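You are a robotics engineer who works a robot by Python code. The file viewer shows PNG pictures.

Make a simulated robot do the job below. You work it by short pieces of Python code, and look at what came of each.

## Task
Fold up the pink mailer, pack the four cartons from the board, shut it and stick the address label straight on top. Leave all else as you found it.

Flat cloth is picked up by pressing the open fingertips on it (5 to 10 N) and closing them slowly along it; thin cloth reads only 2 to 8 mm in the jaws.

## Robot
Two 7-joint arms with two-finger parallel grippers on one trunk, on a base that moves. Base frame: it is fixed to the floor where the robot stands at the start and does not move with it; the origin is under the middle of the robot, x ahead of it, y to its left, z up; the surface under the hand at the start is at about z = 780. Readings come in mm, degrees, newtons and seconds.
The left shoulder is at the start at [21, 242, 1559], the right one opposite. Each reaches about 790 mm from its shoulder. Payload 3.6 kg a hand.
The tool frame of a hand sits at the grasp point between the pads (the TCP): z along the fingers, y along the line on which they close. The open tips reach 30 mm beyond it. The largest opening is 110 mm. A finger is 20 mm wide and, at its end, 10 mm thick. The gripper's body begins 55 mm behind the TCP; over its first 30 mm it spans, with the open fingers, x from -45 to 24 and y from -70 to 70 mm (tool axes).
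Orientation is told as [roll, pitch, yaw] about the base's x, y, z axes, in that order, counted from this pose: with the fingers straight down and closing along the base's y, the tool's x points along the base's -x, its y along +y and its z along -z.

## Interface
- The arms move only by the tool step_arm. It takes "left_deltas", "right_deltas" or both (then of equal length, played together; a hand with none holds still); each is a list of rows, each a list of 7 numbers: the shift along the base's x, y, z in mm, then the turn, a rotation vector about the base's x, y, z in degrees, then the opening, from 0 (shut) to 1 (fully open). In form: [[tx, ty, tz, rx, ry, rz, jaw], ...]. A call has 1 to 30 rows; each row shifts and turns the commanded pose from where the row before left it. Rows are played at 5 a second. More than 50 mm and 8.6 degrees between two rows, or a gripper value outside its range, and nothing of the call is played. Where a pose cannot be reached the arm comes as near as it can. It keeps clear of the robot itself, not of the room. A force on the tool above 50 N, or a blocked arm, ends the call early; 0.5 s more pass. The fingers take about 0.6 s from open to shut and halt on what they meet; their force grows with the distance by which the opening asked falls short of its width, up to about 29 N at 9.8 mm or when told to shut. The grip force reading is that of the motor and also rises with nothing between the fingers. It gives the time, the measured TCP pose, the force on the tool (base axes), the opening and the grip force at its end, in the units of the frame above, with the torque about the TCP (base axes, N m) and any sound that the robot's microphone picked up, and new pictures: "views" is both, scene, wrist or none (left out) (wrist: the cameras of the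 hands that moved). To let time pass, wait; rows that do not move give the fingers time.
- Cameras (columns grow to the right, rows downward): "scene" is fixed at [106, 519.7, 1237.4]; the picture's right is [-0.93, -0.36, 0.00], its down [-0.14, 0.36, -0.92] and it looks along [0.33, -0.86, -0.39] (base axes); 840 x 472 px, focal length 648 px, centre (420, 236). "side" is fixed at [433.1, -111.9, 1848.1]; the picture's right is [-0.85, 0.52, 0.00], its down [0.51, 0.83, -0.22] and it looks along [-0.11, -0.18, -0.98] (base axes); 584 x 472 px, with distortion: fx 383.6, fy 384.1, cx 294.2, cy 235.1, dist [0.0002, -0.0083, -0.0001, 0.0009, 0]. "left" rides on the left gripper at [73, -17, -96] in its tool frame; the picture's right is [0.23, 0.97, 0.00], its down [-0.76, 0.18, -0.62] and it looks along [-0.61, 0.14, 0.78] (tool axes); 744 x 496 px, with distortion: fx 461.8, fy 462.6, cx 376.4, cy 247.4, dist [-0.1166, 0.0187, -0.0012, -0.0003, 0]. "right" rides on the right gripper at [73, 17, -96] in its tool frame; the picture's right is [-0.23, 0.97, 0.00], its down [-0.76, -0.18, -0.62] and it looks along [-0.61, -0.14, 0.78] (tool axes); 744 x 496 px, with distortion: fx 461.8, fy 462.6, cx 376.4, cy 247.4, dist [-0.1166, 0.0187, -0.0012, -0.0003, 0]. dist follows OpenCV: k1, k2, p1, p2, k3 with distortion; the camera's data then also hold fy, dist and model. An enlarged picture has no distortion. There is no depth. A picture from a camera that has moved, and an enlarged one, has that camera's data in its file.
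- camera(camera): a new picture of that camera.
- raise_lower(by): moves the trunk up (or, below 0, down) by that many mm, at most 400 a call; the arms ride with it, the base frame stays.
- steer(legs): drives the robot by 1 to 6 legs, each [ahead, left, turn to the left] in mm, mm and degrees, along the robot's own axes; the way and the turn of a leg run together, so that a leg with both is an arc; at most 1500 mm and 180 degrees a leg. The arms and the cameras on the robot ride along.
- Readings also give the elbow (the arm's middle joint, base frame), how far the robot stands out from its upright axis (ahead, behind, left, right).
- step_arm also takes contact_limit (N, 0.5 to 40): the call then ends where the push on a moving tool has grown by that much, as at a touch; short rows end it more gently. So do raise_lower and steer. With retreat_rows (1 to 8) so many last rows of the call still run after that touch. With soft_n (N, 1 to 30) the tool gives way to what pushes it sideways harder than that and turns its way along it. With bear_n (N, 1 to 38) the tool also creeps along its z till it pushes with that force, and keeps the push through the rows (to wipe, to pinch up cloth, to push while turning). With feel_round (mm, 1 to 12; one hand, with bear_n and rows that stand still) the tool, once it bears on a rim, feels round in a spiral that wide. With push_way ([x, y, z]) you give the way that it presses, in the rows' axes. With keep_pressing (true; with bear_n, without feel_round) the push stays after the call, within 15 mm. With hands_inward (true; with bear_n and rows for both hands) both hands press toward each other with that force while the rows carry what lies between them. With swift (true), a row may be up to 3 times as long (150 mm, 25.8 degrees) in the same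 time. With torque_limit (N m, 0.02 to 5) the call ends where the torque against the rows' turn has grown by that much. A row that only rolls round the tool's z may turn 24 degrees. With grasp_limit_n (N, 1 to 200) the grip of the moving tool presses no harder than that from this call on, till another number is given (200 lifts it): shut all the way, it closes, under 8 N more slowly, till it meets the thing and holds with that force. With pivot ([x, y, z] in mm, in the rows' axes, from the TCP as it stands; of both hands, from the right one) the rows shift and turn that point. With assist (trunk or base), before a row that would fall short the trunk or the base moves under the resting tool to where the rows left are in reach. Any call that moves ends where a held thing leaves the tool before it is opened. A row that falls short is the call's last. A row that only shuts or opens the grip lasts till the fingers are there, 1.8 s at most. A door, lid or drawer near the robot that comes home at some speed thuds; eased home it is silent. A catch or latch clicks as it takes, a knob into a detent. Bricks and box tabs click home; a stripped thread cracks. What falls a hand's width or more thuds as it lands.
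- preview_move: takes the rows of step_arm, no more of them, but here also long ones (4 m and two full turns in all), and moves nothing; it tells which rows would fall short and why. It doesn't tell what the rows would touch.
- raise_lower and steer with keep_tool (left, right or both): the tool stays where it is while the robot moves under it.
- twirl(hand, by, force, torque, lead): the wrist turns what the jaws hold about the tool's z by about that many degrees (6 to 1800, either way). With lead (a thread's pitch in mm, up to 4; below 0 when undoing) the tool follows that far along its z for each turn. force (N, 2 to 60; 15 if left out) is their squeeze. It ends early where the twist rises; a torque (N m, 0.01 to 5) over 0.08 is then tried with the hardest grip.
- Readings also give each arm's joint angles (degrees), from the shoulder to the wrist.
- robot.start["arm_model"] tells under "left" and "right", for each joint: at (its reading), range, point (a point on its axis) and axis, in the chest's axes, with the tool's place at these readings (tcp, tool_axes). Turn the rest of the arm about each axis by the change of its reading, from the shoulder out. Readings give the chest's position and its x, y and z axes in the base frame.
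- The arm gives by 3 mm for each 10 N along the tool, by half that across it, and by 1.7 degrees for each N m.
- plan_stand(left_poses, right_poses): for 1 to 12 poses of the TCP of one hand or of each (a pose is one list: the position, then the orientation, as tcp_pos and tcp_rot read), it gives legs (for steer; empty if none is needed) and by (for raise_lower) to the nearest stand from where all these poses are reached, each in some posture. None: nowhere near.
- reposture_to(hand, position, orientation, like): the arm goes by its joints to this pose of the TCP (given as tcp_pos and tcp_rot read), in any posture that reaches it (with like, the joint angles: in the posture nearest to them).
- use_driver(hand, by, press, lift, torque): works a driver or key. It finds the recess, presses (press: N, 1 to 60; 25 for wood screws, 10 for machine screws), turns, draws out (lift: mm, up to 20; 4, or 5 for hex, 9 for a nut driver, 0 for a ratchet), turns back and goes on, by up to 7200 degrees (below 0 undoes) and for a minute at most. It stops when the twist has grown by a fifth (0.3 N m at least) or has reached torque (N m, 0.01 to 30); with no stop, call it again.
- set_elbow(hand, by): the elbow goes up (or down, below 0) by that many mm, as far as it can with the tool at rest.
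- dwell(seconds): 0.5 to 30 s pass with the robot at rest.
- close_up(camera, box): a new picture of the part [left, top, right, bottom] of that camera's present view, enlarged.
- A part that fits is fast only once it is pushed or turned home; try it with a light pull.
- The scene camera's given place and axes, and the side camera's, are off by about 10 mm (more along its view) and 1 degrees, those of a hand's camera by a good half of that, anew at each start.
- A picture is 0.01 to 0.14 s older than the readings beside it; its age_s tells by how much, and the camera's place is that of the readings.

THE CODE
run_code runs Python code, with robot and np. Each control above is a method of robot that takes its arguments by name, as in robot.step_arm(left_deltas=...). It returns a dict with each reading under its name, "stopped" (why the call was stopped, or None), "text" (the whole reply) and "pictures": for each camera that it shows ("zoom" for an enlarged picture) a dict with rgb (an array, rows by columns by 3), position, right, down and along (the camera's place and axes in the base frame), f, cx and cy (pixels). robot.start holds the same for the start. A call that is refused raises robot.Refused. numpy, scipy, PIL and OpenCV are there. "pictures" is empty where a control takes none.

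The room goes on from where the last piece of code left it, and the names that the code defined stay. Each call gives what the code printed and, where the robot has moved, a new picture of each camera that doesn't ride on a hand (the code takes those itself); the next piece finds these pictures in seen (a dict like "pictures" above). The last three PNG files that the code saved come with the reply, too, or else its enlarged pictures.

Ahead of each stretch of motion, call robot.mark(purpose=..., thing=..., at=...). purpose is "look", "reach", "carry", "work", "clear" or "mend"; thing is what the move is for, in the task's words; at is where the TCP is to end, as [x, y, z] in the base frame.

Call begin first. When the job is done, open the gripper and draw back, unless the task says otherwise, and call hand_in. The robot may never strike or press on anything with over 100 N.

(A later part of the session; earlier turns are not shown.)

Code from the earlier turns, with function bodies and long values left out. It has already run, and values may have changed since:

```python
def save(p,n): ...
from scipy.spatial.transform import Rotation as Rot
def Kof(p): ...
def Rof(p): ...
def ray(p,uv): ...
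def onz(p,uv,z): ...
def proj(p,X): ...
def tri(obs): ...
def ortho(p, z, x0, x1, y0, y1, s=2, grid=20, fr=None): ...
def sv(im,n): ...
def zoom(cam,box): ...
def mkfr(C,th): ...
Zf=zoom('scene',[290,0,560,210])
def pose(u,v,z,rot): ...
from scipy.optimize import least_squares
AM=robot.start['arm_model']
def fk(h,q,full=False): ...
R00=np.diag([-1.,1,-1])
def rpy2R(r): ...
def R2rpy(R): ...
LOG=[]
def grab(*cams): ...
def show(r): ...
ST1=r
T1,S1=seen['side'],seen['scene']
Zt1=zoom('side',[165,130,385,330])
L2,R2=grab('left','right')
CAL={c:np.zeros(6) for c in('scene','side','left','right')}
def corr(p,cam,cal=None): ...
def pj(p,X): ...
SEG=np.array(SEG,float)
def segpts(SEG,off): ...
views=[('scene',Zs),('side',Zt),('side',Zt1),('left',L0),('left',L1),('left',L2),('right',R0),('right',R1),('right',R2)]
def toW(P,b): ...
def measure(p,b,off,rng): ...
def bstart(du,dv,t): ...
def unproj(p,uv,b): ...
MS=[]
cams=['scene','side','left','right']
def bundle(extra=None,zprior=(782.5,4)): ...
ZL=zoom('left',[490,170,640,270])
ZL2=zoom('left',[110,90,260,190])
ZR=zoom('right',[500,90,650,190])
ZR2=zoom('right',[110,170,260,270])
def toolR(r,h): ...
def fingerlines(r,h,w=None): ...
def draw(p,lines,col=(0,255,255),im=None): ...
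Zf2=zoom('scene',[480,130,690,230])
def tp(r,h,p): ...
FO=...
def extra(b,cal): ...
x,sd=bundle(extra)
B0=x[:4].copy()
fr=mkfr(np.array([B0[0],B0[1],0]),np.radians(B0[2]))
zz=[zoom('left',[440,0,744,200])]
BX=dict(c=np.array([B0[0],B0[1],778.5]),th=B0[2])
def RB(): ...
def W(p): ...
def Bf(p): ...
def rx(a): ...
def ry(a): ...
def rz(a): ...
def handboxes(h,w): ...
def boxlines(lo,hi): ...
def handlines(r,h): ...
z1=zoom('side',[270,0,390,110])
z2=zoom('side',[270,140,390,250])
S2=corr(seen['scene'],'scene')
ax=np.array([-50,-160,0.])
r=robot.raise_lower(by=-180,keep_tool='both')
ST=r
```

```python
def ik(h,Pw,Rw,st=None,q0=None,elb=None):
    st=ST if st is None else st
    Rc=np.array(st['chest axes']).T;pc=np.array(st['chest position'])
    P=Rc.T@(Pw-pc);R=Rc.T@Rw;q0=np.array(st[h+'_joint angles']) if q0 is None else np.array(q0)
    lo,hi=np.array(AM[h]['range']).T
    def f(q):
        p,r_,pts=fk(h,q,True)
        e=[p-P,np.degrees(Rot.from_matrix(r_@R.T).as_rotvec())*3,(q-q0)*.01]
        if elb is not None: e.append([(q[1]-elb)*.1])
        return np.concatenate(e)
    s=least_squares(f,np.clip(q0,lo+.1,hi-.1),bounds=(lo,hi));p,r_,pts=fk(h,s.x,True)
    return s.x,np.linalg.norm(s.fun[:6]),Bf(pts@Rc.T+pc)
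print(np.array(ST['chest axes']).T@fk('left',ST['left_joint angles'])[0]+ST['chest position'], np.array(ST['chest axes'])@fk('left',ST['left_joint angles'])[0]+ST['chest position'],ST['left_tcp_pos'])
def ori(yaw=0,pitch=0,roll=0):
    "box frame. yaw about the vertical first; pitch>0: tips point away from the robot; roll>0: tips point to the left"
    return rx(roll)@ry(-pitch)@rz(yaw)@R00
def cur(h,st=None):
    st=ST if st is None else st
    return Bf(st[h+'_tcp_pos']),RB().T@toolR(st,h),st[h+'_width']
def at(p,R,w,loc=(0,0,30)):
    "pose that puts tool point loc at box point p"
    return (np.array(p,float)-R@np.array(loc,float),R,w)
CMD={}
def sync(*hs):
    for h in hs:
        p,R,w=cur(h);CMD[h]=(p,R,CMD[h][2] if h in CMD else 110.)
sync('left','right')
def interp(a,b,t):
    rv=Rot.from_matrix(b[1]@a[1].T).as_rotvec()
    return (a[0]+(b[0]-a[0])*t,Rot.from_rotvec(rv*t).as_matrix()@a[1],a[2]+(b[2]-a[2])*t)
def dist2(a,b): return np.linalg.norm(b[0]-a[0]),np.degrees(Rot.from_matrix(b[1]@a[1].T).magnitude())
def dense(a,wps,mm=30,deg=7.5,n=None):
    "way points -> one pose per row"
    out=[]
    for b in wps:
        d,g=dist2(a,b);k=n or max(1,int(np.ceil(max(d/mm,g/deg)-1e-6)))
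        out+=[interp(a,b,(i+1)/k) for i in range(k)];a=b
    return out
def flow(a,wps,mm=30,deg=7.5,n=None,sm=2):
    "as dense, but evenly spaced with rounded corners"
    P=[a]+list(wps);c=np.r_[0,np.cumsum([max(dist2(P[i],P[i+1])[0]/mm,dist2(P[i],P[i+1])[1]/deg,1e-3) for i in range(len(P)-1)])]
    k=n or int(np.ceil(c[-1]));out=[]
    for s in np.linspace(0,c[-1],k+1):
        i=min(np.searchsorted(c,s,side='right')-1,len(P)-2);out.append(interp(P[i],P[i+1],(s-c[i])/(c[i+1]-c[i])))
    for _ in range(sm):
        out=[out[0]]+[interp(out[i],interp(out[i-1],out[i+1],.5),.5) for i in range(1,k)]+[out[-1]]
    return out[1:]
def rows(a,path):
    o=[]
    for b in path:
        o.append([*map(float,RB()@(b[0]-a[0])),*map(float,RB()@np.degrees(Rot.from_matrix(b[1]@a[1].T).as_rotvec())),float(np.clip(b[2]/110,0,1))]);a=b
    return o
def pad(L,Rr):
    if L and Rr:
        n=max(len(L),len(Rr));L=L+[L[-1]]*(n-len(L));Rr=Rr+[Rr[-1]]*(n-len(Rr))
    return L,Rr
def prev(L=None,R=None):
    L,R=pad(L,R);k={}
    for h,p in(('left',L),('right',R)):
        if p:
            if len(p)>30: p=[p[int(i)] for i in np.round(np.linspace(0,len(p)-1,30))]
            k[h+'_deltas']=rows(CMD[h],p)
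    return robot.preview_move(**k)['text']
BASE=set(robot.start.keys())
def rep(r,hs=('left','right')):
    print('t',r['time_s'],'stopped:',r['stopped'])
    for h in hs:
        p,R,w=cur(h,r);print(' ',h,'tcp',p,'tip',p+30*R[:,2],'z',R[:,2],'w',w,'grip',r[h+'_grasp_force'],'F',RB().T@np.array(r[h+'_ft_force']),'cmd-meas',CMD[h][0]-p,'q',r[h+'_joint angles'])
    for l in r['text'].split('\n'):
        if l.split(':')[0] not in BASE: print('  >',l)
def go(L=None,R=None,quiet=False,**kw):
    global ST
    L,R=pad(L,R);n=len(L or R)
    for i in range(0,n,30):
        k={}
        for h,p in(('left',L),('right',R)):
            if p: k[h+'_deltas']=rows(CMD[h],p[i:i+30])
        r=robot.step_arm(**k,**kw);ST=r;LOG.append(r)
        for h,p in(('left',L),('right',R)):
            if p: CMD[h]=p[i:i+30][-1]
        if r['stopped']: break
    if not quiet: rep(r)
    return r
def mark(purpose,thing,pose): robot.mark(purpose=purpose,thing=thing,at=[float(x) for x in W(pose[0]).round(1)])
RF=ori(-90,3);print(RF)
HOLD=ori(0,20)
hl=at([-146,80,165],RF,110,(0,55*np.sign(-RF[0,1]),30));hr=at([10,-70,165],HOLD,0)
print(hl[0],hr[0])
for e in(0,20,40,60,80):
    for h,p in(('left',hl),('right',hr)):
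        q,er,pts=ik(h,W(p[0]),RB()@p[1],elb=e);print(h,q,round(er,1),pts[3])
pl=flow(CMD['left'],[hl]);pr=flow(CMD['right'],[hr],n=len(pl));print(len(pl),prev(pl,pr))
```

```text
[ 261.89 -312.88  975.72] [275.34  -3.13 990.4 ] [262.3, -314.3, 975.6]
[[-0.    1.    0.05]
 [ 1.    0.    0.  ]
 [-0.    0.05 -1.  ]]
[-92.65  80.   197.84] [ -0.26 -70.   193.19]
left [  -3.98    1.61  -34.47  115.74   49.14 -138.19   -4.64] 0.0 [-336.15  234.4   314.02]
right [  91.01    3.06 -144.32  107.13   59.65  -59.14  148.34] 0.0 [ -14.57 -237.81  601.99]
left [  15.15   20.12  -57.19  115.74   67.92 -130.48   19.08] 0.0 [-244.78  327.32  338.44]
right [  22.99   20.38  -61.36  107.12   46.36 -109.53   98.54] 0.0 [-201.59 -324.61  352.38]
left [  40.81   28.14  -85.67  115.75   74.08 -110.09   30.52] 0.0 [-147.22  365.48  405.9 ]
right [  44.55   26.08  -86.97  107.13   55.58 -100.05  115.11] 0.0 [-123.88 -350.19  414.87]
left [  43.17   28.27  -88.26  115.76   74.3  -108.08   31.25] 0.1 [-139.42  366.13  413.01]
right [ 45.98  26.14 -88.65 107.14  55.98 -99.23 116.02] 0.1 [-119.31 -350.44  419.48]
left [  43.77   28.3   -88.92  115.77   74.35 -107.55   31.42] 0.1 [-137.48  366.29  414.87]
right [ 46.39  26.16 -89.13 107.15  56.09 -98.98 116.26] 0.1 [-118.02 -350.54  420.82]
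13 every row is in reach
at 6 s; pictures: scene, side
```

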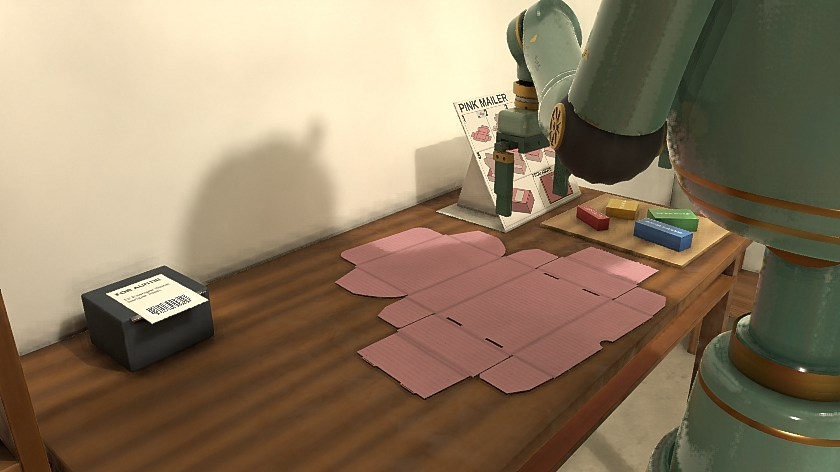

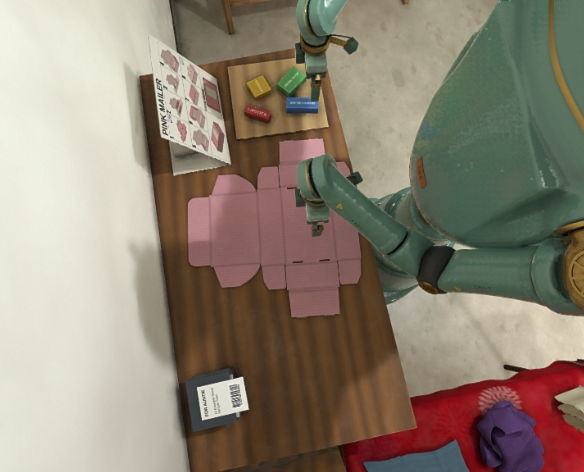

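```python
hl=at([-147,85,165],RF,110,(0,-55,30));hr=at([4,-62,165],HOLD,50)
mark('reach','front wall of the pink mailer',hl)
r=robot.set_elbow(hand='left',by=110);ST=r;rep(r);print(Bf(r['left_elbow']))
sync('left')
pl=flow(CMD['left'],[hl]);pr=flow(CMD['right'],[hr],n=len(pl));t=prev(pl,pr);print(t)
if t.startswith('every'):
    go(pl,pr)
    L3,R3=grab('left','right');save(L3,'a.png');save(R3,'b.png');ST3=ST
```

```text
t 7.9 stopped: None
  left tcp [ -8.48   7.99 195.5 ] tip [ -8.48   8.04 165.5 ] z [-0.  0. -1.] w 109.9 grip 0.1 F [ 0.27  0.14 -0.2 ] cmd-meas [ 0.19 -0.8   1.6 ] q [55.6, 12.4, -91.6, 90.3, 84.7, -98.1, 111.0]
  right tcp [ -35.24 -348.81  196.8 ] tip [ -35.18 -348.81  166.8 ] z [ 0.  0. -1.] w 110.1 grip 0.1 F [ 0.41 -0.58  0.6 ] cmd-meas [ 0.27 -0.31  0.1 ] q [25.5, 65.6, -57.8, 110.1, 81.0, -84.4, 67.0]
[-80.22 284.82 443.1 ]
every row is in reach
t 11.9 stopped: None
  left tcp [-93.29  86.2  197.7 ] tip [-91.88  86.31 167.73] z [ 0.05  0.   -1.  ] w 109.9 grip 0.1 F [ 0.1  -0.62  0.3 ] cmd-meas [-0.35 -1.2   0.14] q [57.4, 28.1, -103.6, 116.9, 75.5, -96.1, 35.5]
  right tcp [ -7.53 -62.75 192.4 ] tip [  2.68 -62.82 164.19] z [ 0.34 -0.   -0.94] w 50.0 grip 0.0 F [-0.9   0.44 -0.4 ] cmd-meas [1.27 0.75 0.79] q [29.2, 22.3, -70.1, 107.6, 49.9, -108.8, 106.3]
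  > left joints allow a turn about the tool's z of: [220.0, -140.0]
  > right joints allow a turn about the tool's z of: [100.0, -320.0]
at 12 s; pictures: scene, side, a.png, b.png
```

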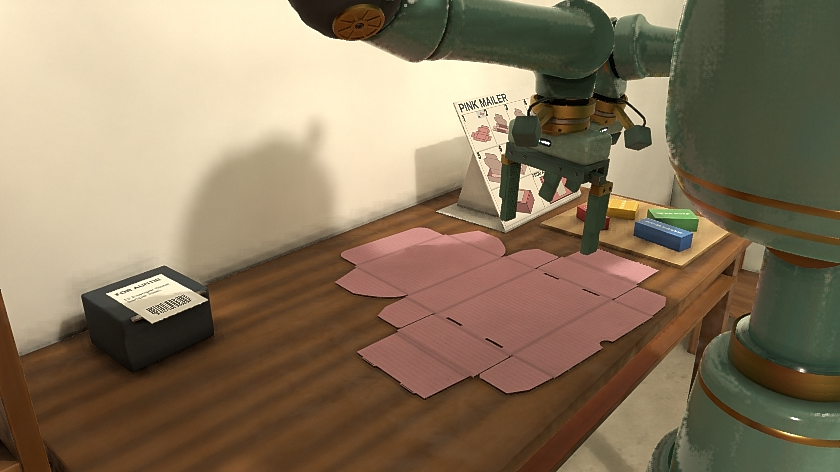

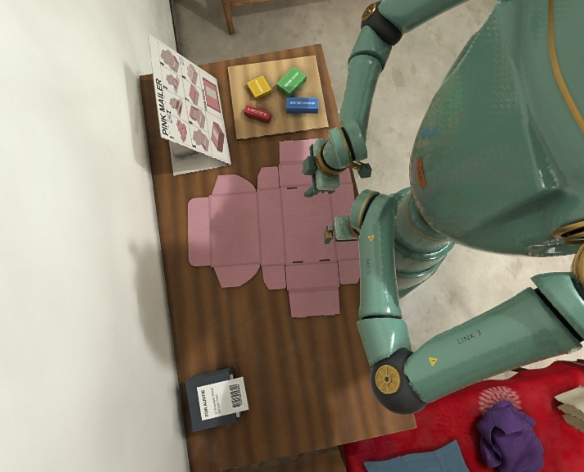

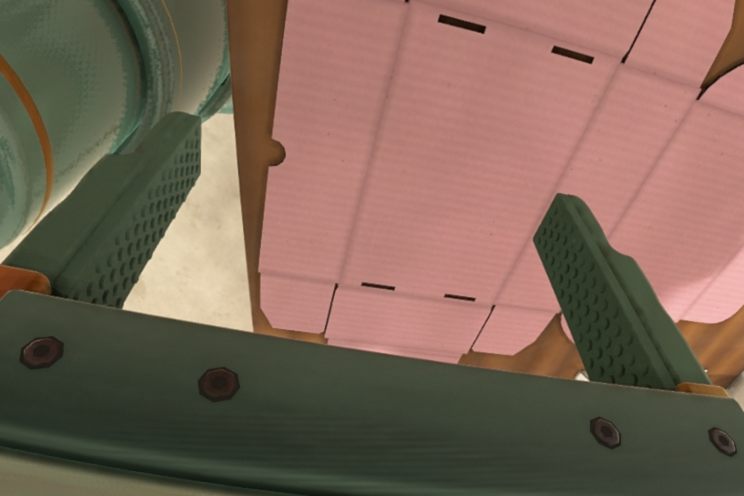

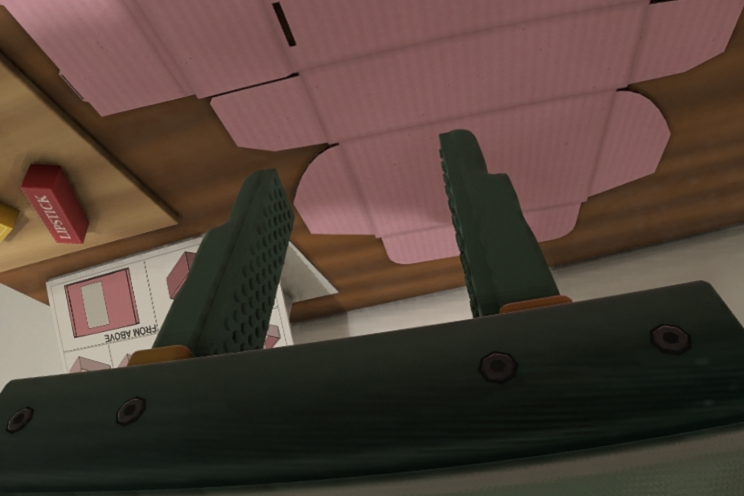

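```python
mark('reach','pink mailer',(hl[0]-[0,0,135],))
r=robot.raise_lower(by=-135);ST=r;sync('left','right');rep(r);print(Bf(r['chest position']))
L4,R4=grab('left','right');save(L4,'a.png');save(R4,'b.png')
OFF=x[28:].reshape(-1,2)
for cam,p in(('left',L3),('right',R3),('left',L4),('right',R4)):
    m=measure(corr(p,cam),B0,OFF,4)
    if len(m)>10: views.append((cam,p));MS.append(m);print(cam,len(m))
x,sd=bundle(extra)
print(x[:4],sd[:4]);print(x[4:28].reshape(4,6));print(x[28:].reshape(-1,2).T)
```

```text
t 14.1 stopped: None
  left tcp [-92.57  85.68  64.5 ] tip [-91.05  85.73  34.54] z [ 0.05  0.   -1.  ] w 109.9 grip 0.0 F [-0.13 -0.63 -0.2 ] cmd-meas [0. 0. 0.] q [58.6, 28.4, -103.9, 120.1, 73.9, -99.0, 39.3]
  right tcp [ -7.76 -62.53  57.9 ] tip [  2.35 -62.5   29.66] z [ 0.34  0.   -0.94] w 50.0 grip 0.1 F [ 0.27 -0.09  0.5 ] cmd-meas [0. 0. 0.] q [4.3, 5.1, -39.8, 111.2, 28.0, -113.1, 76.5]
[-327.09    0.21  493.  ]
left 127
right 122
left 43
right 32
[ 265.43 -324.28  -27.29  782.18] [0.44 0.24 0.02 0.17]
[[ 2.38 -5.28  1.14 -0.28  0.3   0.05]
 [-6.98  0.19  0.6   0.05 -0.07 -0.24]
 [-0.97  0.78  1.23 -0.13  0.08  0.22]
 [ 3.75  2.93 -1.53 -0.11 -0.25  0.51]]
[[-0.07 -0.22  0.03  0.15  0.49  0.56  0.22  0.18 -0.33  0.04 -0.01  0.08  0.03  0.    0.07  0.03 -0.01  0.02]
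 [-0.02  0.26 -0.23  0.3   0.37  0.57  0.23  0.15 -0.01 -0.45 -0.01  0.69  0.08  0.15  0.05 -0.04  0.02  0.05]]
at 14 s; pictures: scene, side, a.png, b.png
```

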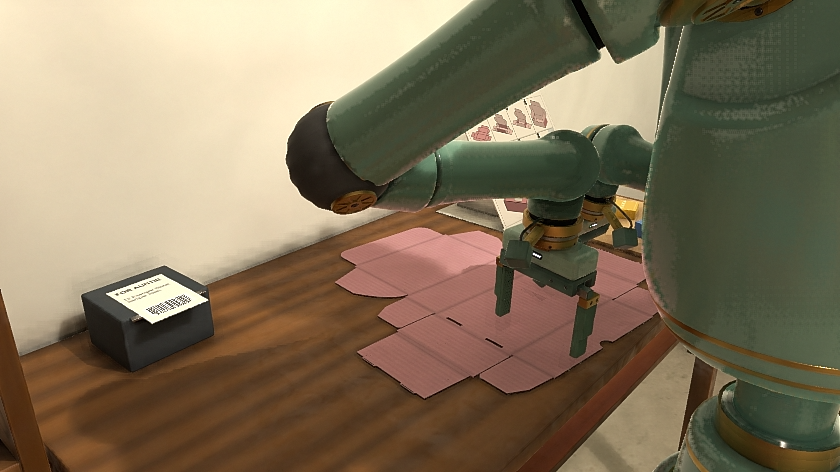

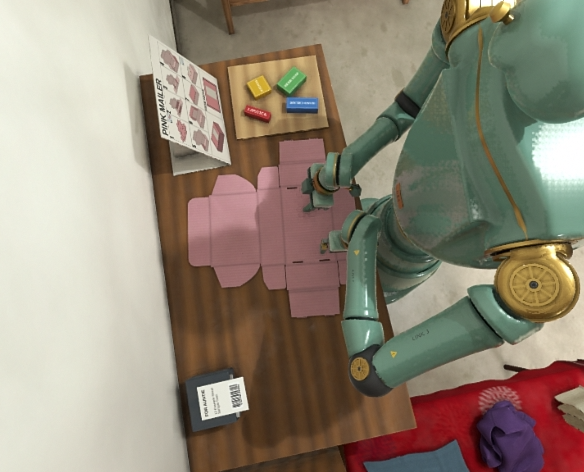

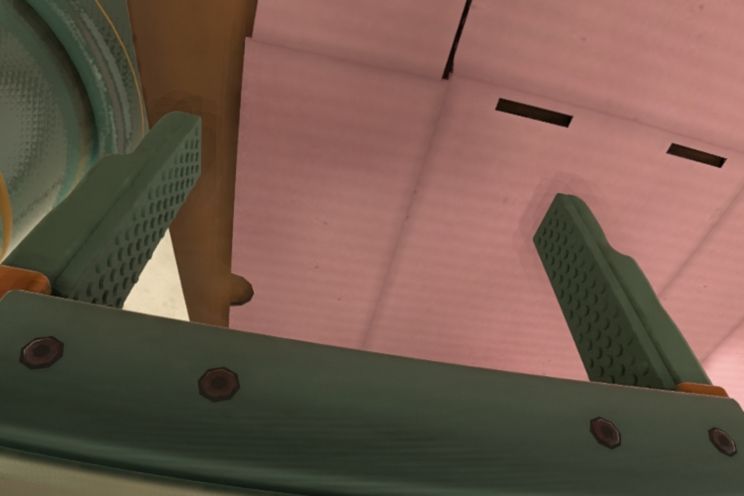

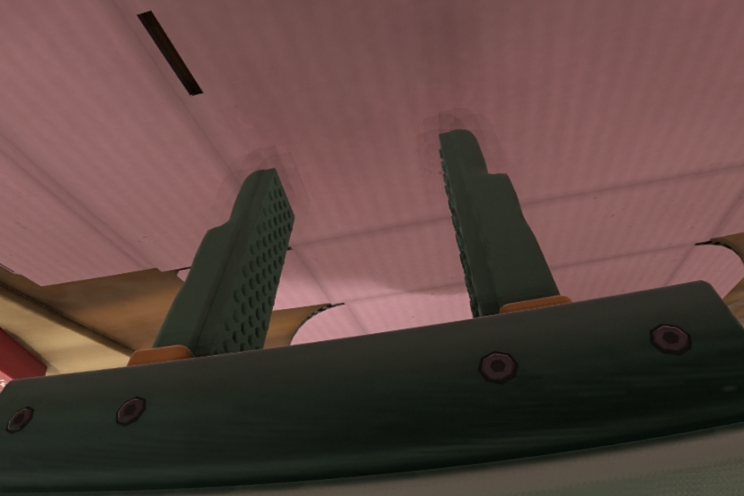

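```python
for i,c in enumerate(cams): CAL[c]=x[4+6*i:10+6*i]
B0=x[:4].copy();BX['c']=np.array([B0[0],B0[1],779.3]);BX['th']=B0[2];sync('left','right');CMD['right']=(*CMD['right'][:2],50.)
frB=lambda P:W(P)
sv(ortho(corr(L3,'left'),2.9,-160,170,-40,140,3.2,10,frB),'c.png')
Lp=at([-146.5,85,5],RF,110,(0,-55,30));Rp=at([4,-62,9],HOLD,50)
mark('reach','floor of the pink mailer',at([4,-62,6],HOLD,50))
go(dense(CMD['left'],[Lp],n=3),dense(CMD['right'],[Rp],n=3))
mark('work','hold down the floor of the pink mailer',at([4,-62,6],HOLD,50))
r=go(R=[CMD['right']]*3,bear_n=22,push_way=[0,0,-1],keep_pressing=True)
```

```text
t 15.3 stopped: None
  left tcp [-94.9   86.16  36.2 ] tip [-93.23  86.1    6.25] z [ 0.06 -0.   -1.  ] w 109.9 grip 0.0 F [-0.04 -0.13  0.1 ] cmd-meas [ 1.76 -1.16  1.64] q [55.5, 27.8, -104.6, 116.0, 69.0, -95.3, 36.4]
  right tcp [ -6.22 -61.3   36.2 ] tip [  3.89 -61.31   7.96] z [ 0.34 -0.   -0.94] w 50.0 grip 0.0 F [ 0.13 -0.04 -0.5 ] cmd-meas [-0.04 -0.7   0.99] q [4.8, 6.4, -41.2, 107.8, 26.1, -107.9, 76.2]
  > left joints allow a turn about the tool's z of: [230.0, -190.0]
  > right joints allow a turn about the tool's z of: [30.0, -320.0]
t 16.1 stopped: None
  left tcp [-95.71  86.19  36.8 ] tip [-93.98  86.14   6.85] z [ 0.06 -0.   -1.  ] w 109.9 grip 0.1 F [0.62 0.54 0.5 ] cmd-meas [ 2.56 -1.19  1.04] q [55.4, 27.8, -104.7, 116.1, 68.8, -95.3, 36.5]
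  right tcp [ -7.62 -63.82  34.6 ] tip [  2.89 -63.84   6.5 ] z [ 0.35 -0.   -0.94] w 50.0 grip 0.1 F [-3.18 -2.99 24.  ] cmd-meas [1.36 1.82 2.59] q [4.7, 7.0, -41.6, 107.4, 25.1, -106.2, 76.0]
  > left_mean force: [0.02, 0.1, 0.22]
  > right_mean force: [-2.37, -0.33, 14.18]
  > right_still pressing with: 22
  > right joints allow a turn about the tool's z of: [40.0, -320.0]
at 16 s; pictures: scene, side, c.png
```

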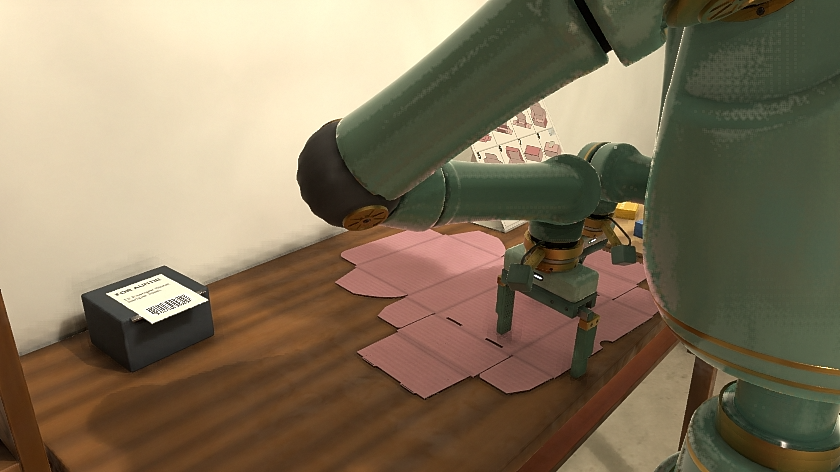

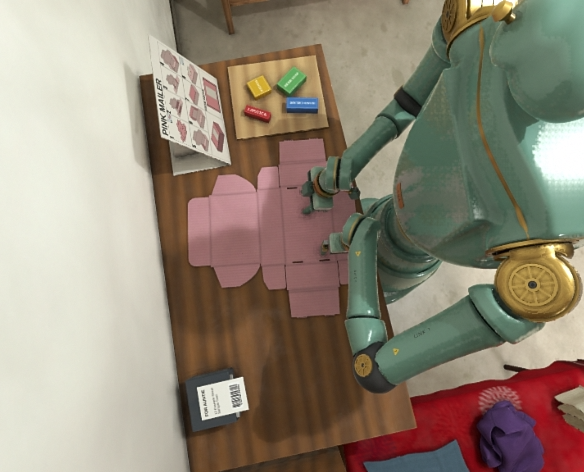

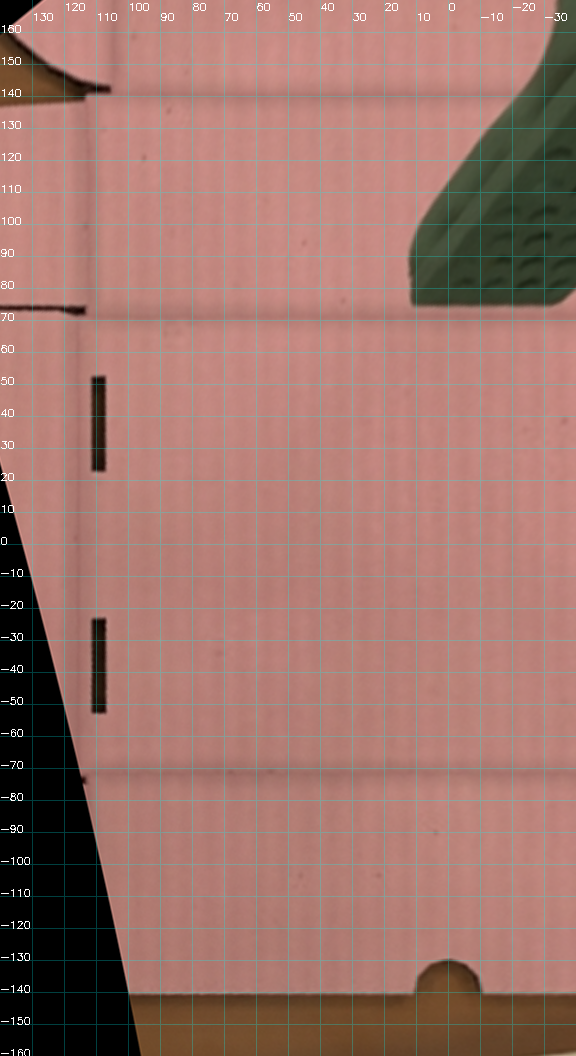

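```python
def pt(h,loc,st=None):
    p,R,w=cur(h,st);return p+R@np.array(loc,float)
def shift(h,d,n=1): 
    c=CMD[h];return dense(c,[(c[0]+np.array(d,float),c[1],c[2])],n=n)
def wayW(v): return [float(a) for a in RB()@np.array(v,float)]
d=np.array([-143,85,0.6])-pt('left',(0,-55,30));print(d)
mark('reach','edge of the front wall',(CMD['left'][0]+d,))
go(shift('left',d,2)+shift('left',d,1)*1);print(pt('left',(0,-55,30)))
```

```text
[ 5.89 -1.14 -3.08]
t 17.2 stopped: None
  left tcp [-89.51  84.43  35.  ] tip [-87.79  84.38   5.05] z [ 0.06 -0.   -1.  ] w 109.9 grip 0.0 F [-0.13 -0.63  1.1 ] cmd-meas [ 2.26 -0.57 -0.25] q [55.6, 27.5, -104.3, 114.9, 69.1, -94.5, 35.3]
  right tcp [ -7.53 -63.77  34.6 ] tip [  2.98 -63.77   6.5 ] z [ 0.35 -0.   -0.94] w 50.0 grip 0.0 F [-2.26 -1.28 21.3 ] cmd-meas [1.27 1.77 2.59] q [4.7, 6.9, -41.6, 107.5, 25.2, -106.4, 76.0]
  > right_still pressing with: 22
  > left joints allow a turn about the tool's z of: [230.0, -190.0]
[-142.69   84.48    1.88]
at 17 s; pictures: scene, side
```

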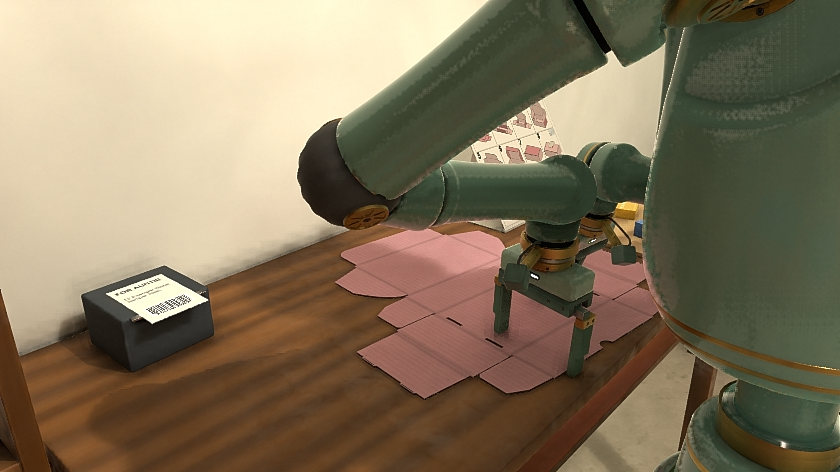

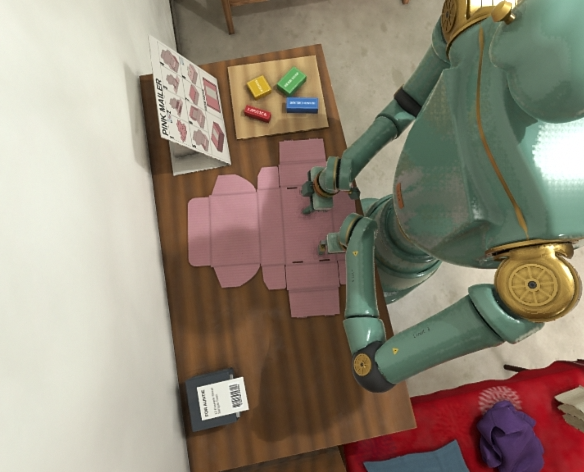

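```python
r=go(L=[CMD['left']]*3,bear_n=2,push_way=[0,0,-1]);print(pt('left',(0,-55,30)),r['left_wrist_torque'])
save(zoom('left',[130,60,330,193]),'a.png')
```

```text
t 17.9 stopped: None
  left tcp [-88.84  84.67  35.3 ] tip [-87.27  84.67   5.34] z [ 0.05 -0.   -1.  ] w 109.8 grip 0.0 F [-0.17 -0.32  1.8 ] cmd-meas [ 1.59 -0.81 -0.55] q [55.6, 27.5, -104.3, 114.6, 69.3, -94.4, 35.0]
  right tcp [ -7.53 -63.77  34.6 ] tip [  2.98 -63.77   6.5 ] z [ 0.35 -0.   -0.94] w 50.0 grip 0.1 F [-2.56 -2.45 21.3 ] cmd-meas [1.27 1.77 2.59] q [4.7, 6.9, -41.6, 107.5, 25.1, -106.4, 76.0]
  > left_mean force: [0.29, 0.13, 0.96]
  > right_mean force: [-2.9, -0.82, 20.96]
  > right_still pressing with: 22
  > left joints allow a turn about the tool's z of: [230.0, -190.0]
[-142.2    84.67    2.46] [0.17, 0.15, -0.08]
at 18 s; pictures: scene, side, a.png
```

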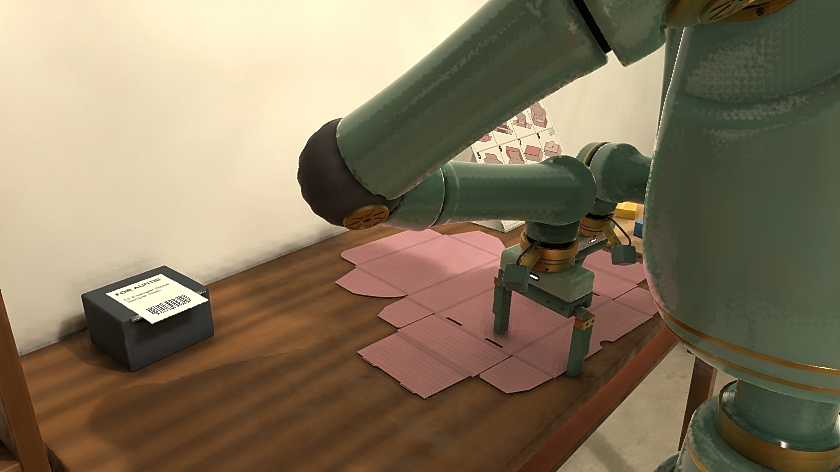

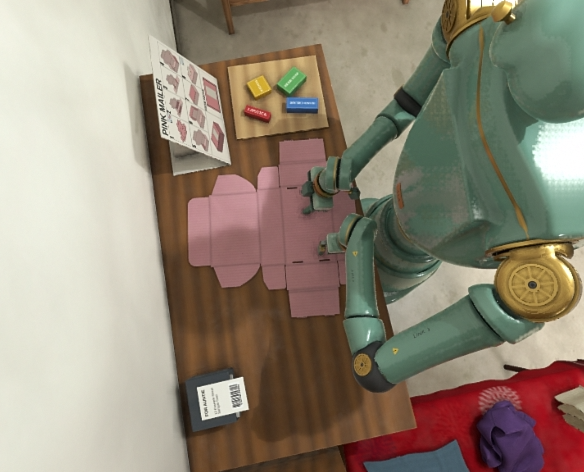

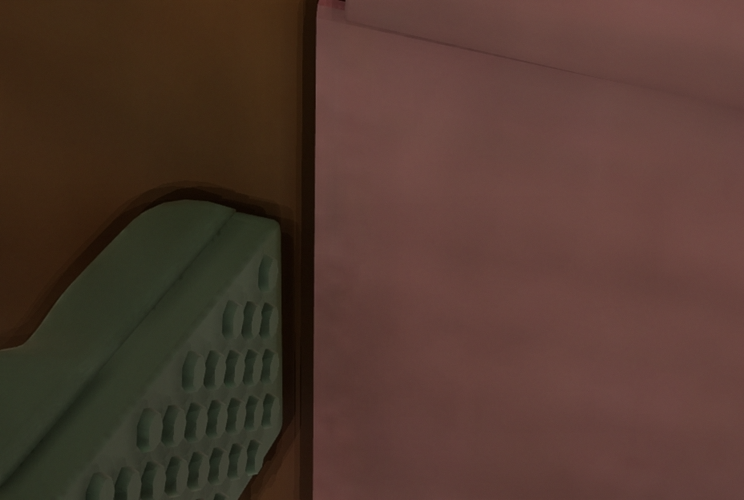

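```python
def fitflat(p,cam,b=None,keep=None,rngs=(5,3)):
    p=corr(p,cam);b=(B0 if b is None else b).copy();OFF=x[28:].reshape(-1,2);P,N,I=segpts(SEG,OFF)
    for rng in rngs:
        m=measure(p,b,OFF,rng)
        if keep: m=m[[keep(P[int(j)],I[int(j)]) for j in m[:,0]]]
        j=m[:,0].astype(int)
        f=lambda y:np.r_[((unproj(p,m[:,1:],y)-P[j])*N[j]).sum(1),(y-b)/[20,20,5,20]]
        b=least_squares(f,b,loss='cauchy',f_scale=.4).x
    return b,len(m),np.median(np.abs(f(b))).round(2),sorted(set(I[j]))
L5,R5=grab('left','right');save(L5,'a.png')
for p,c in((L3,'left'),(L4,'left'),(L5,'left'),(R3,'right'),(R4,'right'),(R5,'right')):
    try: print(c,fitflat(p,c))
    except Exception as e: print(e)
Zq=zoom('scene',[530,330,630,386]);sv(draw(corr(Zq,'scene'),fingerlines(ST,'left')),'b.png')
```

```text
left (array([ 265.49, -324.38,  -27.32,  782.17]), 127, np.float64(0.09), [np.int64(0), np.int64(1), np.int64(2), np.int64(3), np.int64(4), np.int64(6), np.int64(7), np.int64(8), np.int64(9), np.int64(12), np.int64(13), np.int64(14), np.int64(15), np.int64(16), np.int64(17)])
left (array([ 266.15, -323.93,  -27.25,  788.84]), 38, np.float64(0.03), [np.int64(0), np.int64(1), np.int64(14), np.int64(15), np.int64(16), np.int64(17)])
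left (array([ 268.58, -321.6 ,  -27.15,  786.91]), 32, np.float64(0.03), [np.int64(0), np.int64(1), np.int64(14), np.int64(15), np.int64(16), np.int64(17)])
right (array([ 266.17, -324.3 ,  -27.33,  781.57]), 124, np.float64(0.1), [np.int64(5), np.int64(6), np.int64(7), np.int64(8), np.int64(9), np.int64(10), np.int64(11), np.int64(12), np.int64(13), np.int64(14), np.int64(15)])
right (array([ 265.61, -324.31,  -27.4 ,  782.73]), 31, np.float64(0.06), [np.int64(6), np.int64(7), np.int64(9), np.int64(10), np.int64(16), np.int64(17)])
right (array([ 263.99, -322.3 ,  -26.87,  783.45]), 27, np.float64(0.07), [np.int64(6), np.int64(9), np.int64(16), np.int64(17)])
at 18 s; pictures: a.png, b.png
```

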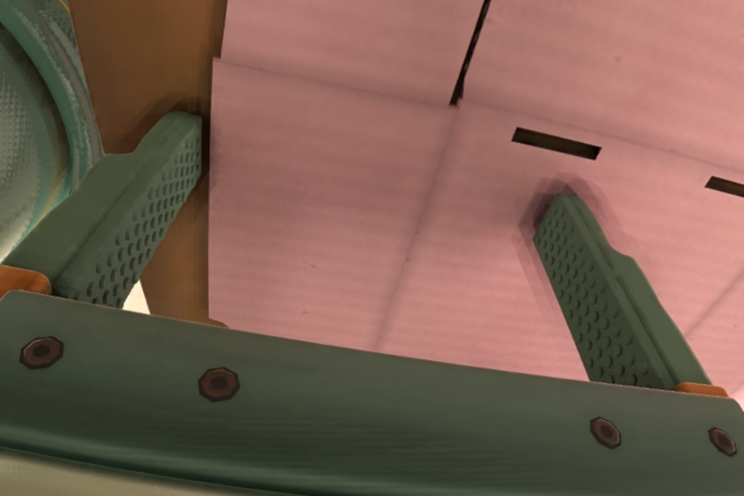

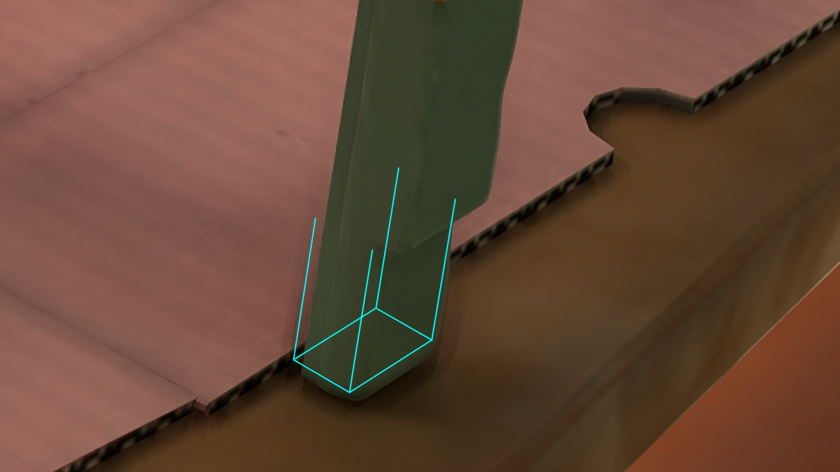

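```python
mark('work','front wall of the pink mailer',CMD['left'])
r=go(L=[CMD['left']]*4,bear_n=5,push_way=wayW([1,0,0]));print(pt('left',(0,-55,30)),r['left_wrist_torque'])
save(zoom('left',[130,60,330,193]),'a.png')
```

```text
t 18.9 stopped: None
  left tcp [-86.26  85.1   34.3 ] tip [-84.74  85.1    4.34] z [ 0.05 -0.   -1.  ] w 109.9 grip 0.0 F [-2.69  0.41  0.8 ] cmd-meas [-1.   -1.24  0.45] q [55.8, 27.5, -104.1, 114.1, 69.7, -94.1, 34.3]
  right tcp [ -7.53 -63.77  34.6 ] tip [  2.98 -63.77   6.5 ] z [ 0.35 -0.   -0.94] w 50.0 grip 0.0 F [-1.64 -1.41 20.4 ] cmd-meas [1.27 1.77 2.59] q [4.7, 6.9, -41.6, 107.5, 25.1, -106.3, 76.0]
  > left_mean force: [-1.38, 2.07, 2.58]
  > right_mean force: [-2.38, -0.66, 20.36]
  > right_still pressing with: 22
  > left joints allow a turn about the tool's z of: [220.0, -190.0]
[-139.67   85.11    1.56] [0.12, 0.14, -0.04]
at 19 s; pictures: scene, side, a.png
```

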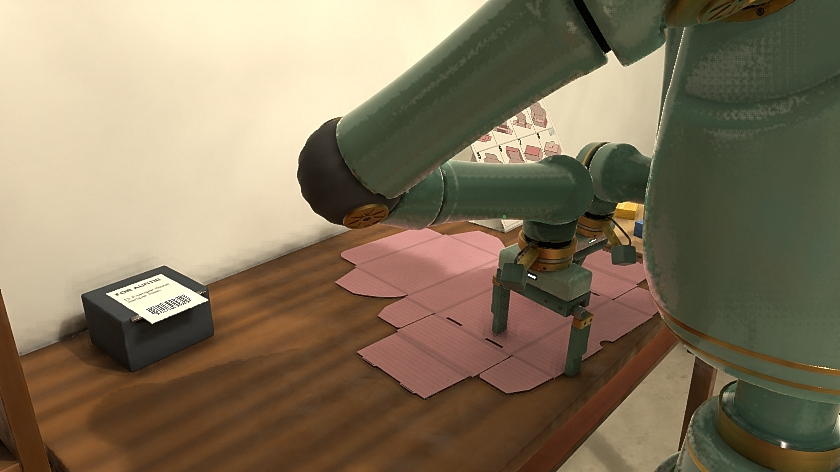

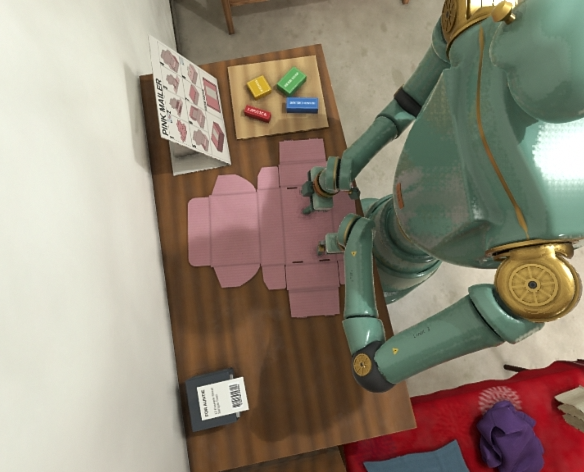

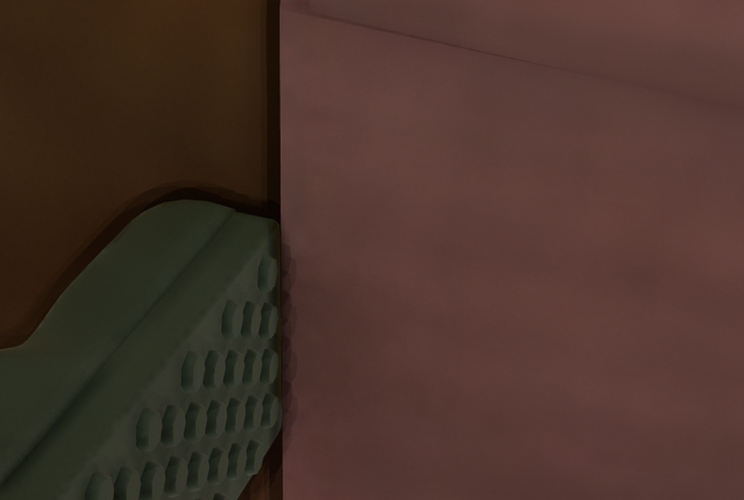

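```python
c0=CMD['left']
def arcF(a,L=70): a=np.radians(a);return np.array([L*(1-np.cos(a)),0,L*np.sin(a)])
path=[c0]*2+[(c0[0]+arcF(a),c0[1],110) for a in(2,4.5,7.5,11,15,19,23,27,31,35)]
mark('work','front wall of the pink mailer',path[-1])
r=go(L=path,bear_n=5,push_way=wayW([1,0,0]));print(pt('left',(0,-55,30)),r['left_wrist_torque'])
save(grab('left')[0],'a.png');save(zoom('scene',[480,260,680,400]),'b.png')
```

```text
t 21.7 stopped: None
  left tcp [-61.87  84.52  73.5 ] tip [-60.25  84.47  43.54] z [ 0.05 -0.   -1.  ] w 109.9 grip 0.1 F [ 0.   -0.22  0.1 ] cmd-meas [-12.72  -0.66   1.4 ] q [61.3, 28.3, -101.4, 117.0, 77.3, -97.4, 34.6]
  right tcp [ -7.35 -63.68  34.6 ] tip [  3.2  -63.72   6.52] z [ 0.35 -0.   -0.94] w 49.8 grip 0.1 F [-2.22 -1.59 23.3 ] cmd-meas [1.09 1.68 2.59] q [4.7, 6.9, -41.6, 107.4, 25.0, -106.3, 76.1]
  > right_still pressing with: 22
  > left joints allow a turn about the tool's z of: [210.0, -140.0]
[-115.17   84.37   40.57] [0.01, 0.01, 0.04]
at 22 s; pictures: scene, side, a.png, b.png
```

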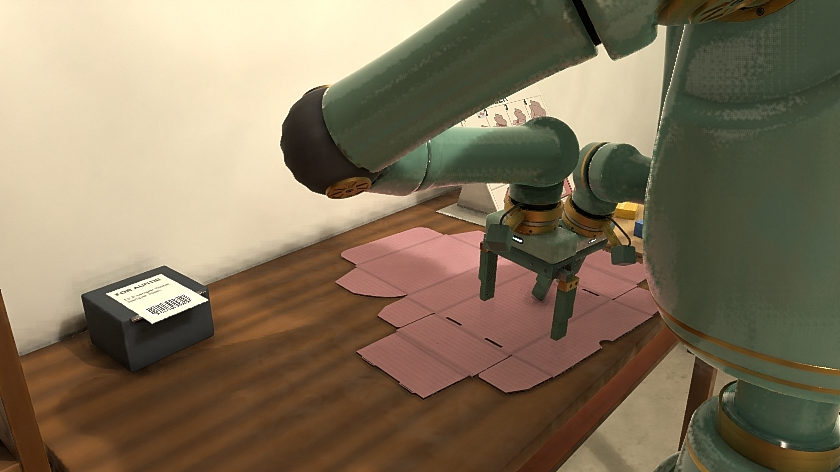

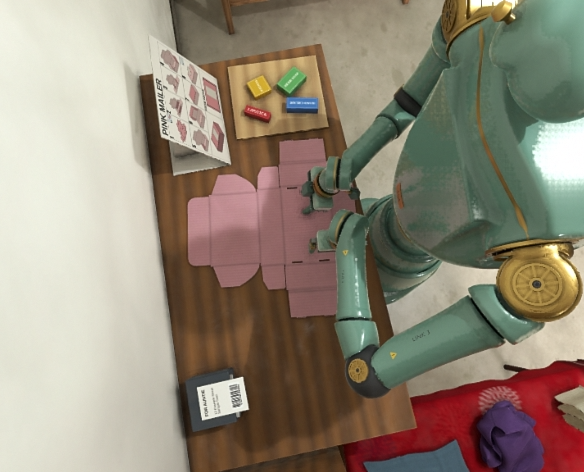

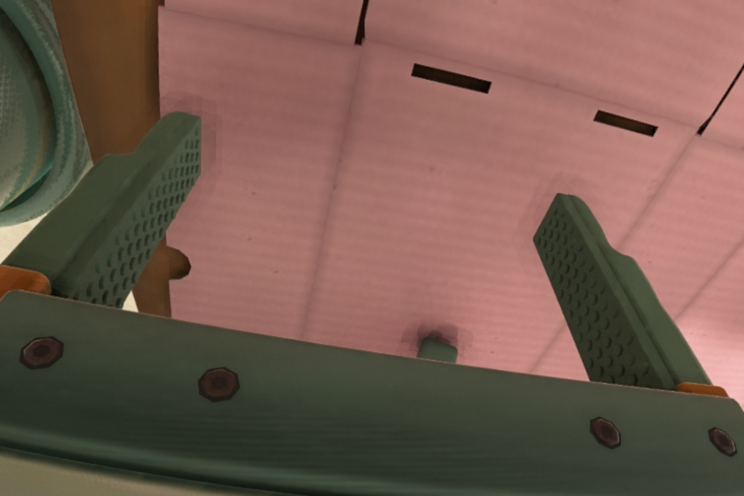

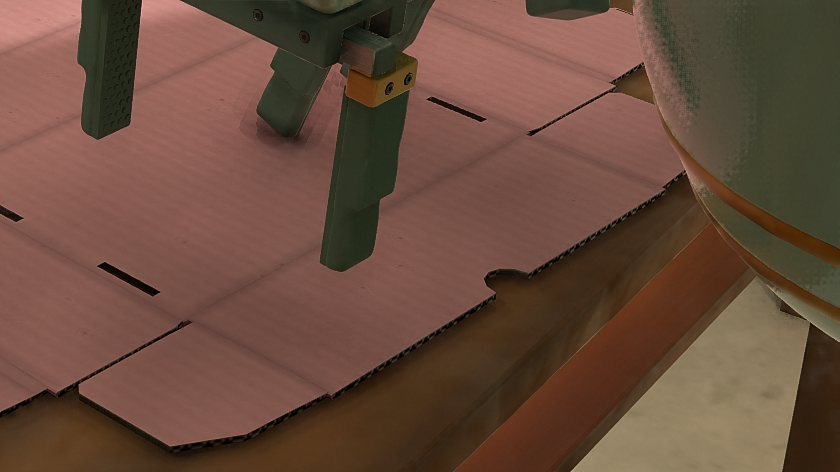

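```python
T=3.0
def arcpts(c,r,a0,a1,n=5): return [(c[0]+r*np.cos(a),c[1]+r*np.sin(a)) for a in np.radians(np.linspace(a0,a1,n))]
POLY={'floor':[(-71,-116),(-71,116),(71,116),(71,-116)],
 'F':[(-71,-113),(-71,113),(-140.8,113),(-140.8,10),(-131,0),(-140.8,-10),(-140.8,-113)],
 'B':[(71,-113),(71,113),(140.5,113),(140.5,-113)],
 'lid':[(140.5,-105),(140.5,105),(280.3,105),(280.3,-105)],
 'flap':[(280.3,-100),(280.3,100)]+arcpts((322.8,80),20,90,0)+arcpts((322.8,-80),20,0,-90)}
half={'eF':[(-75,113),(-75,179.7),(-122.8,179.7),(-135.5,155),(-138.6,113)],
 'eB':[(75,113),(75,179.7),(122.8,179.7),(135.5,155),(138.6,113)],
 'o':[(-73,116),(73,116),(73,185.5),(-73,185.5)],
 's':[(-69,185.5),(69,185.5),(69,192),(-69,192)],
 'i':[(-69,192),(69,192),(66,259),(51,259),(49,262),(26,262),(24,259),(-24,259),(-26,262),(-49,262),(-51,259),(-66,259)],
 'w':[(143,105),(145,116),(152,127),(166,141),(184,154),(202,164.5),(252,164.5),(273,105)]}
for k,p in half.items(): POLY[k+'L']=p;POLY[k+'R']=[(a,-b) for a,b in p]
# panel: parent, hinge point, axis (positive folds inward)
TREE={'F':('floor',(-71,0),(0,1,0)),'B':('floor',(71,0),(0,-1,0)),'lid':('B',(140.5,0),(0,-1,0)),'flap':('lid',(280.3,0),(0,-1,0))}
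for S,g in(('L',1),('R',-1)):
    for k,par,v in(('eF','F',112.8),('eB','B',112.8),('o','floor',116),('s','o'+S,185.5),('i','s'+S,192),('w','lid',105)): TREE[k+S]=(par,(0,g*v),(g,0,0))
def frames(A):
    Fm={'floor':(np.eye(3),np.zeros(3))}
    for k,(par,p,ax) in TREE.items():
        R,t=Fm[par];p=np.array([*p,T/2]);Ri=Rot.from_rotvec(np.radians(A.get(k,0))*np.array(ax,float)).as_matrix()
        Fm[k]=(R@Ri,R@(p-Ri@p)+t)
    return Fm
def ppt(A,k,p):
    R,t=frames(A)[k];return np.array(p,float)@R.T+t
def boxl(A,keys=None,hs=(T,)):
    Fm=frames(A);L=[]
    for k in keys or POLY:
        for h in hs:
            P=W(np.c_[np.array(POLY[k]),np.full(len(POLY[k]),h)]@Fm[k][0].T+Fm[k][1])
            L+=[[P[i],P[(i+1)%len(P)]] for i in range(len(P))]
    return np.array(L)
Za=zoom('scene',[470,335,610,414]);Zb=zoom('left',[140,0,440,200])
im=draw(corr(Za,'scene'),boxl({},['F','eFL','oL']));sv(draw(corr(Za,'scene'),boxl({'F':5},['F','eFL']),(255,255,0),im),'a.png');save(Za,'b.png')
print(onz(corr(Za,'scene'),(0,0),782))
Lc=grab('left')[0];im=draw(corr(Lc,'left'),boxl({}));sv(im,'c.png')
```

```text
[ 317.75 -217.35  782.  ]
at 22 s; pictures: a.png, b.png, c.png
```

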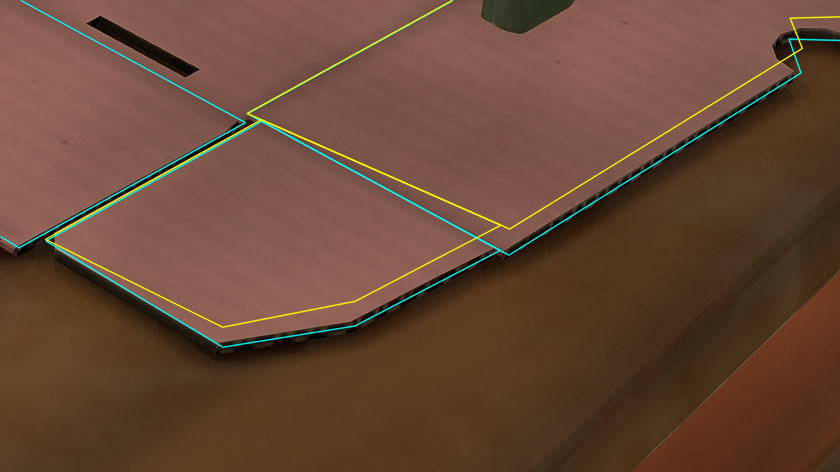

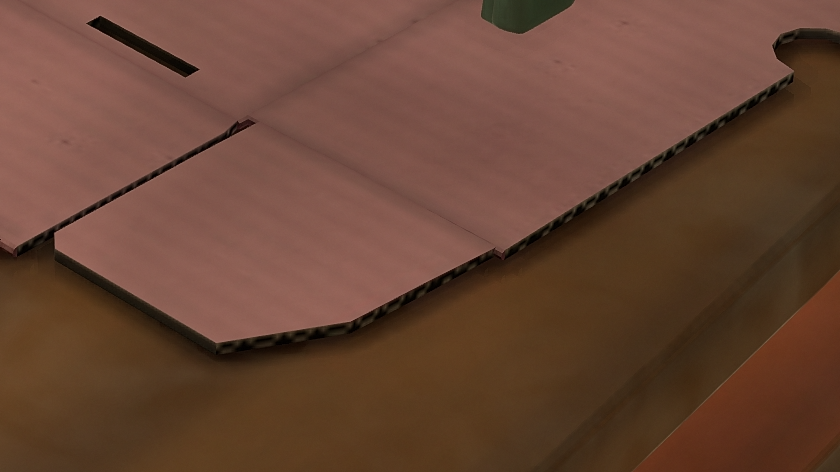

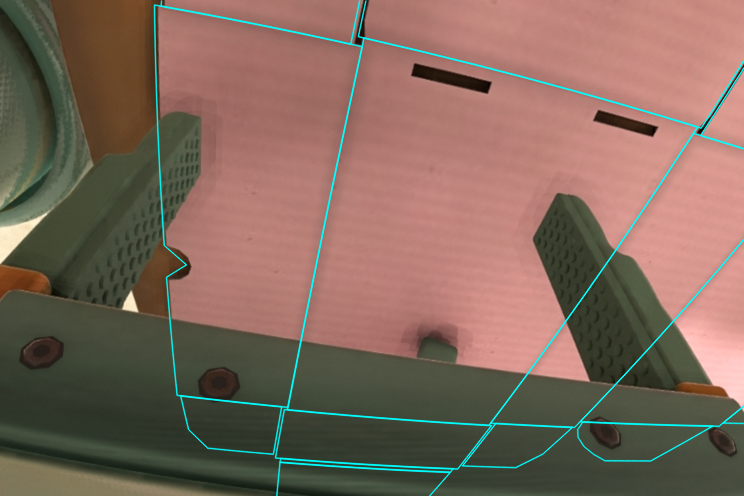

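```python
sync('left');RF=ori(-90,2.3)
a1=at([-144,75,14],RF,110,(0,-55,30));a2=at([-142,75,1.0],RF,110,(0,-55,30))
mark('mend','edge of the front wall',a2)
go(L=flow(CMD['left'],[a1,a2],n=6,sm=1)+[a2]);print(pt('left',(0,-55,30)),RB().T@ST['left_wrist_torque'])
r=go(L=[CMD['left']]*7,bear_n=8,push_way=wayW([1,0,0]));print(pt('left',(0,-55,30)),RB().T@ST['left_wrist_torque'])
save(zoom('left',[130,60,330,193]),'a.png');save(zoom('scene',[530,325,650,393]),'b.png')
```

```text
t 23.6 stopped: None
  left tcp [-87.42  74.49  32.8 ] tip [-86.21  74.65   2.82] z [ 0.04  0.01 -1.  ] w 109.9 grip 0.0 F [0.31 0.05 0.5 ] cmd-meas [-0.83  0.51  0.38] q [55.8, 25.4, -103.9, 112.7, 71.1, -94.9, 35.1]
  right tcp [ -7.35 -63.68  34.6 ] tip [  3.2  -63.72   6.52] z [ 0.35 -0.   -0.94] w 49.8 grip 0.1 F [-2.08 -2.08 23.9 ] cmd-meas [1.09 1.68 2.59] q [4.7, 6.9, -41.6, 107.4, 25.0, -106.3, 76.1]
  > right_still pressing with: 22
  > left joints allow a turn about the tool's z of: [220.0, -180.0]
[-141.17   74.48    0.62] [-0.01  0.05  0.02]
t 25.1 stopped: None
  left tcp [-83.08  74.14  33.  ] tip [-82.18  74.35   3.01] z [ 0.03  0.01 -1.  ] w 109.9 grip 0.1 F [-7.62  1.25  1.  ] cmd-meas [-5.17  0.86  0.18] q [56.1, 25.4, -103.6, 111.7, 72.0, -94.2, 33.5]
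  right tcp [ -5.52 -63.52  34.9 ] tip [  5.08 -63.62   6.84] z [ 0.35 -0.   -0.94] w 49.8 grip 0.0 F [ 0.83 -1.6  22.  ] cmd-meas [-0.74  1.52  2.29] q [4.7, 6.9, -41.6, 107.3, 24.7, -106.1, 76.3]
  > left_mean force: [-3.78, 3.04, 0.19]
  > right_mean force: [-1.2, -1.18, 22.15]
  > right_still pressing with: 22
  > left joints allow a turn about the tool's z of: [220.0, -180.0]
[-137.16   74.46    1.38] [ 0.02  0.27 -0.09]
at 25 s; pictures: scene, side, a.png, b.png
```

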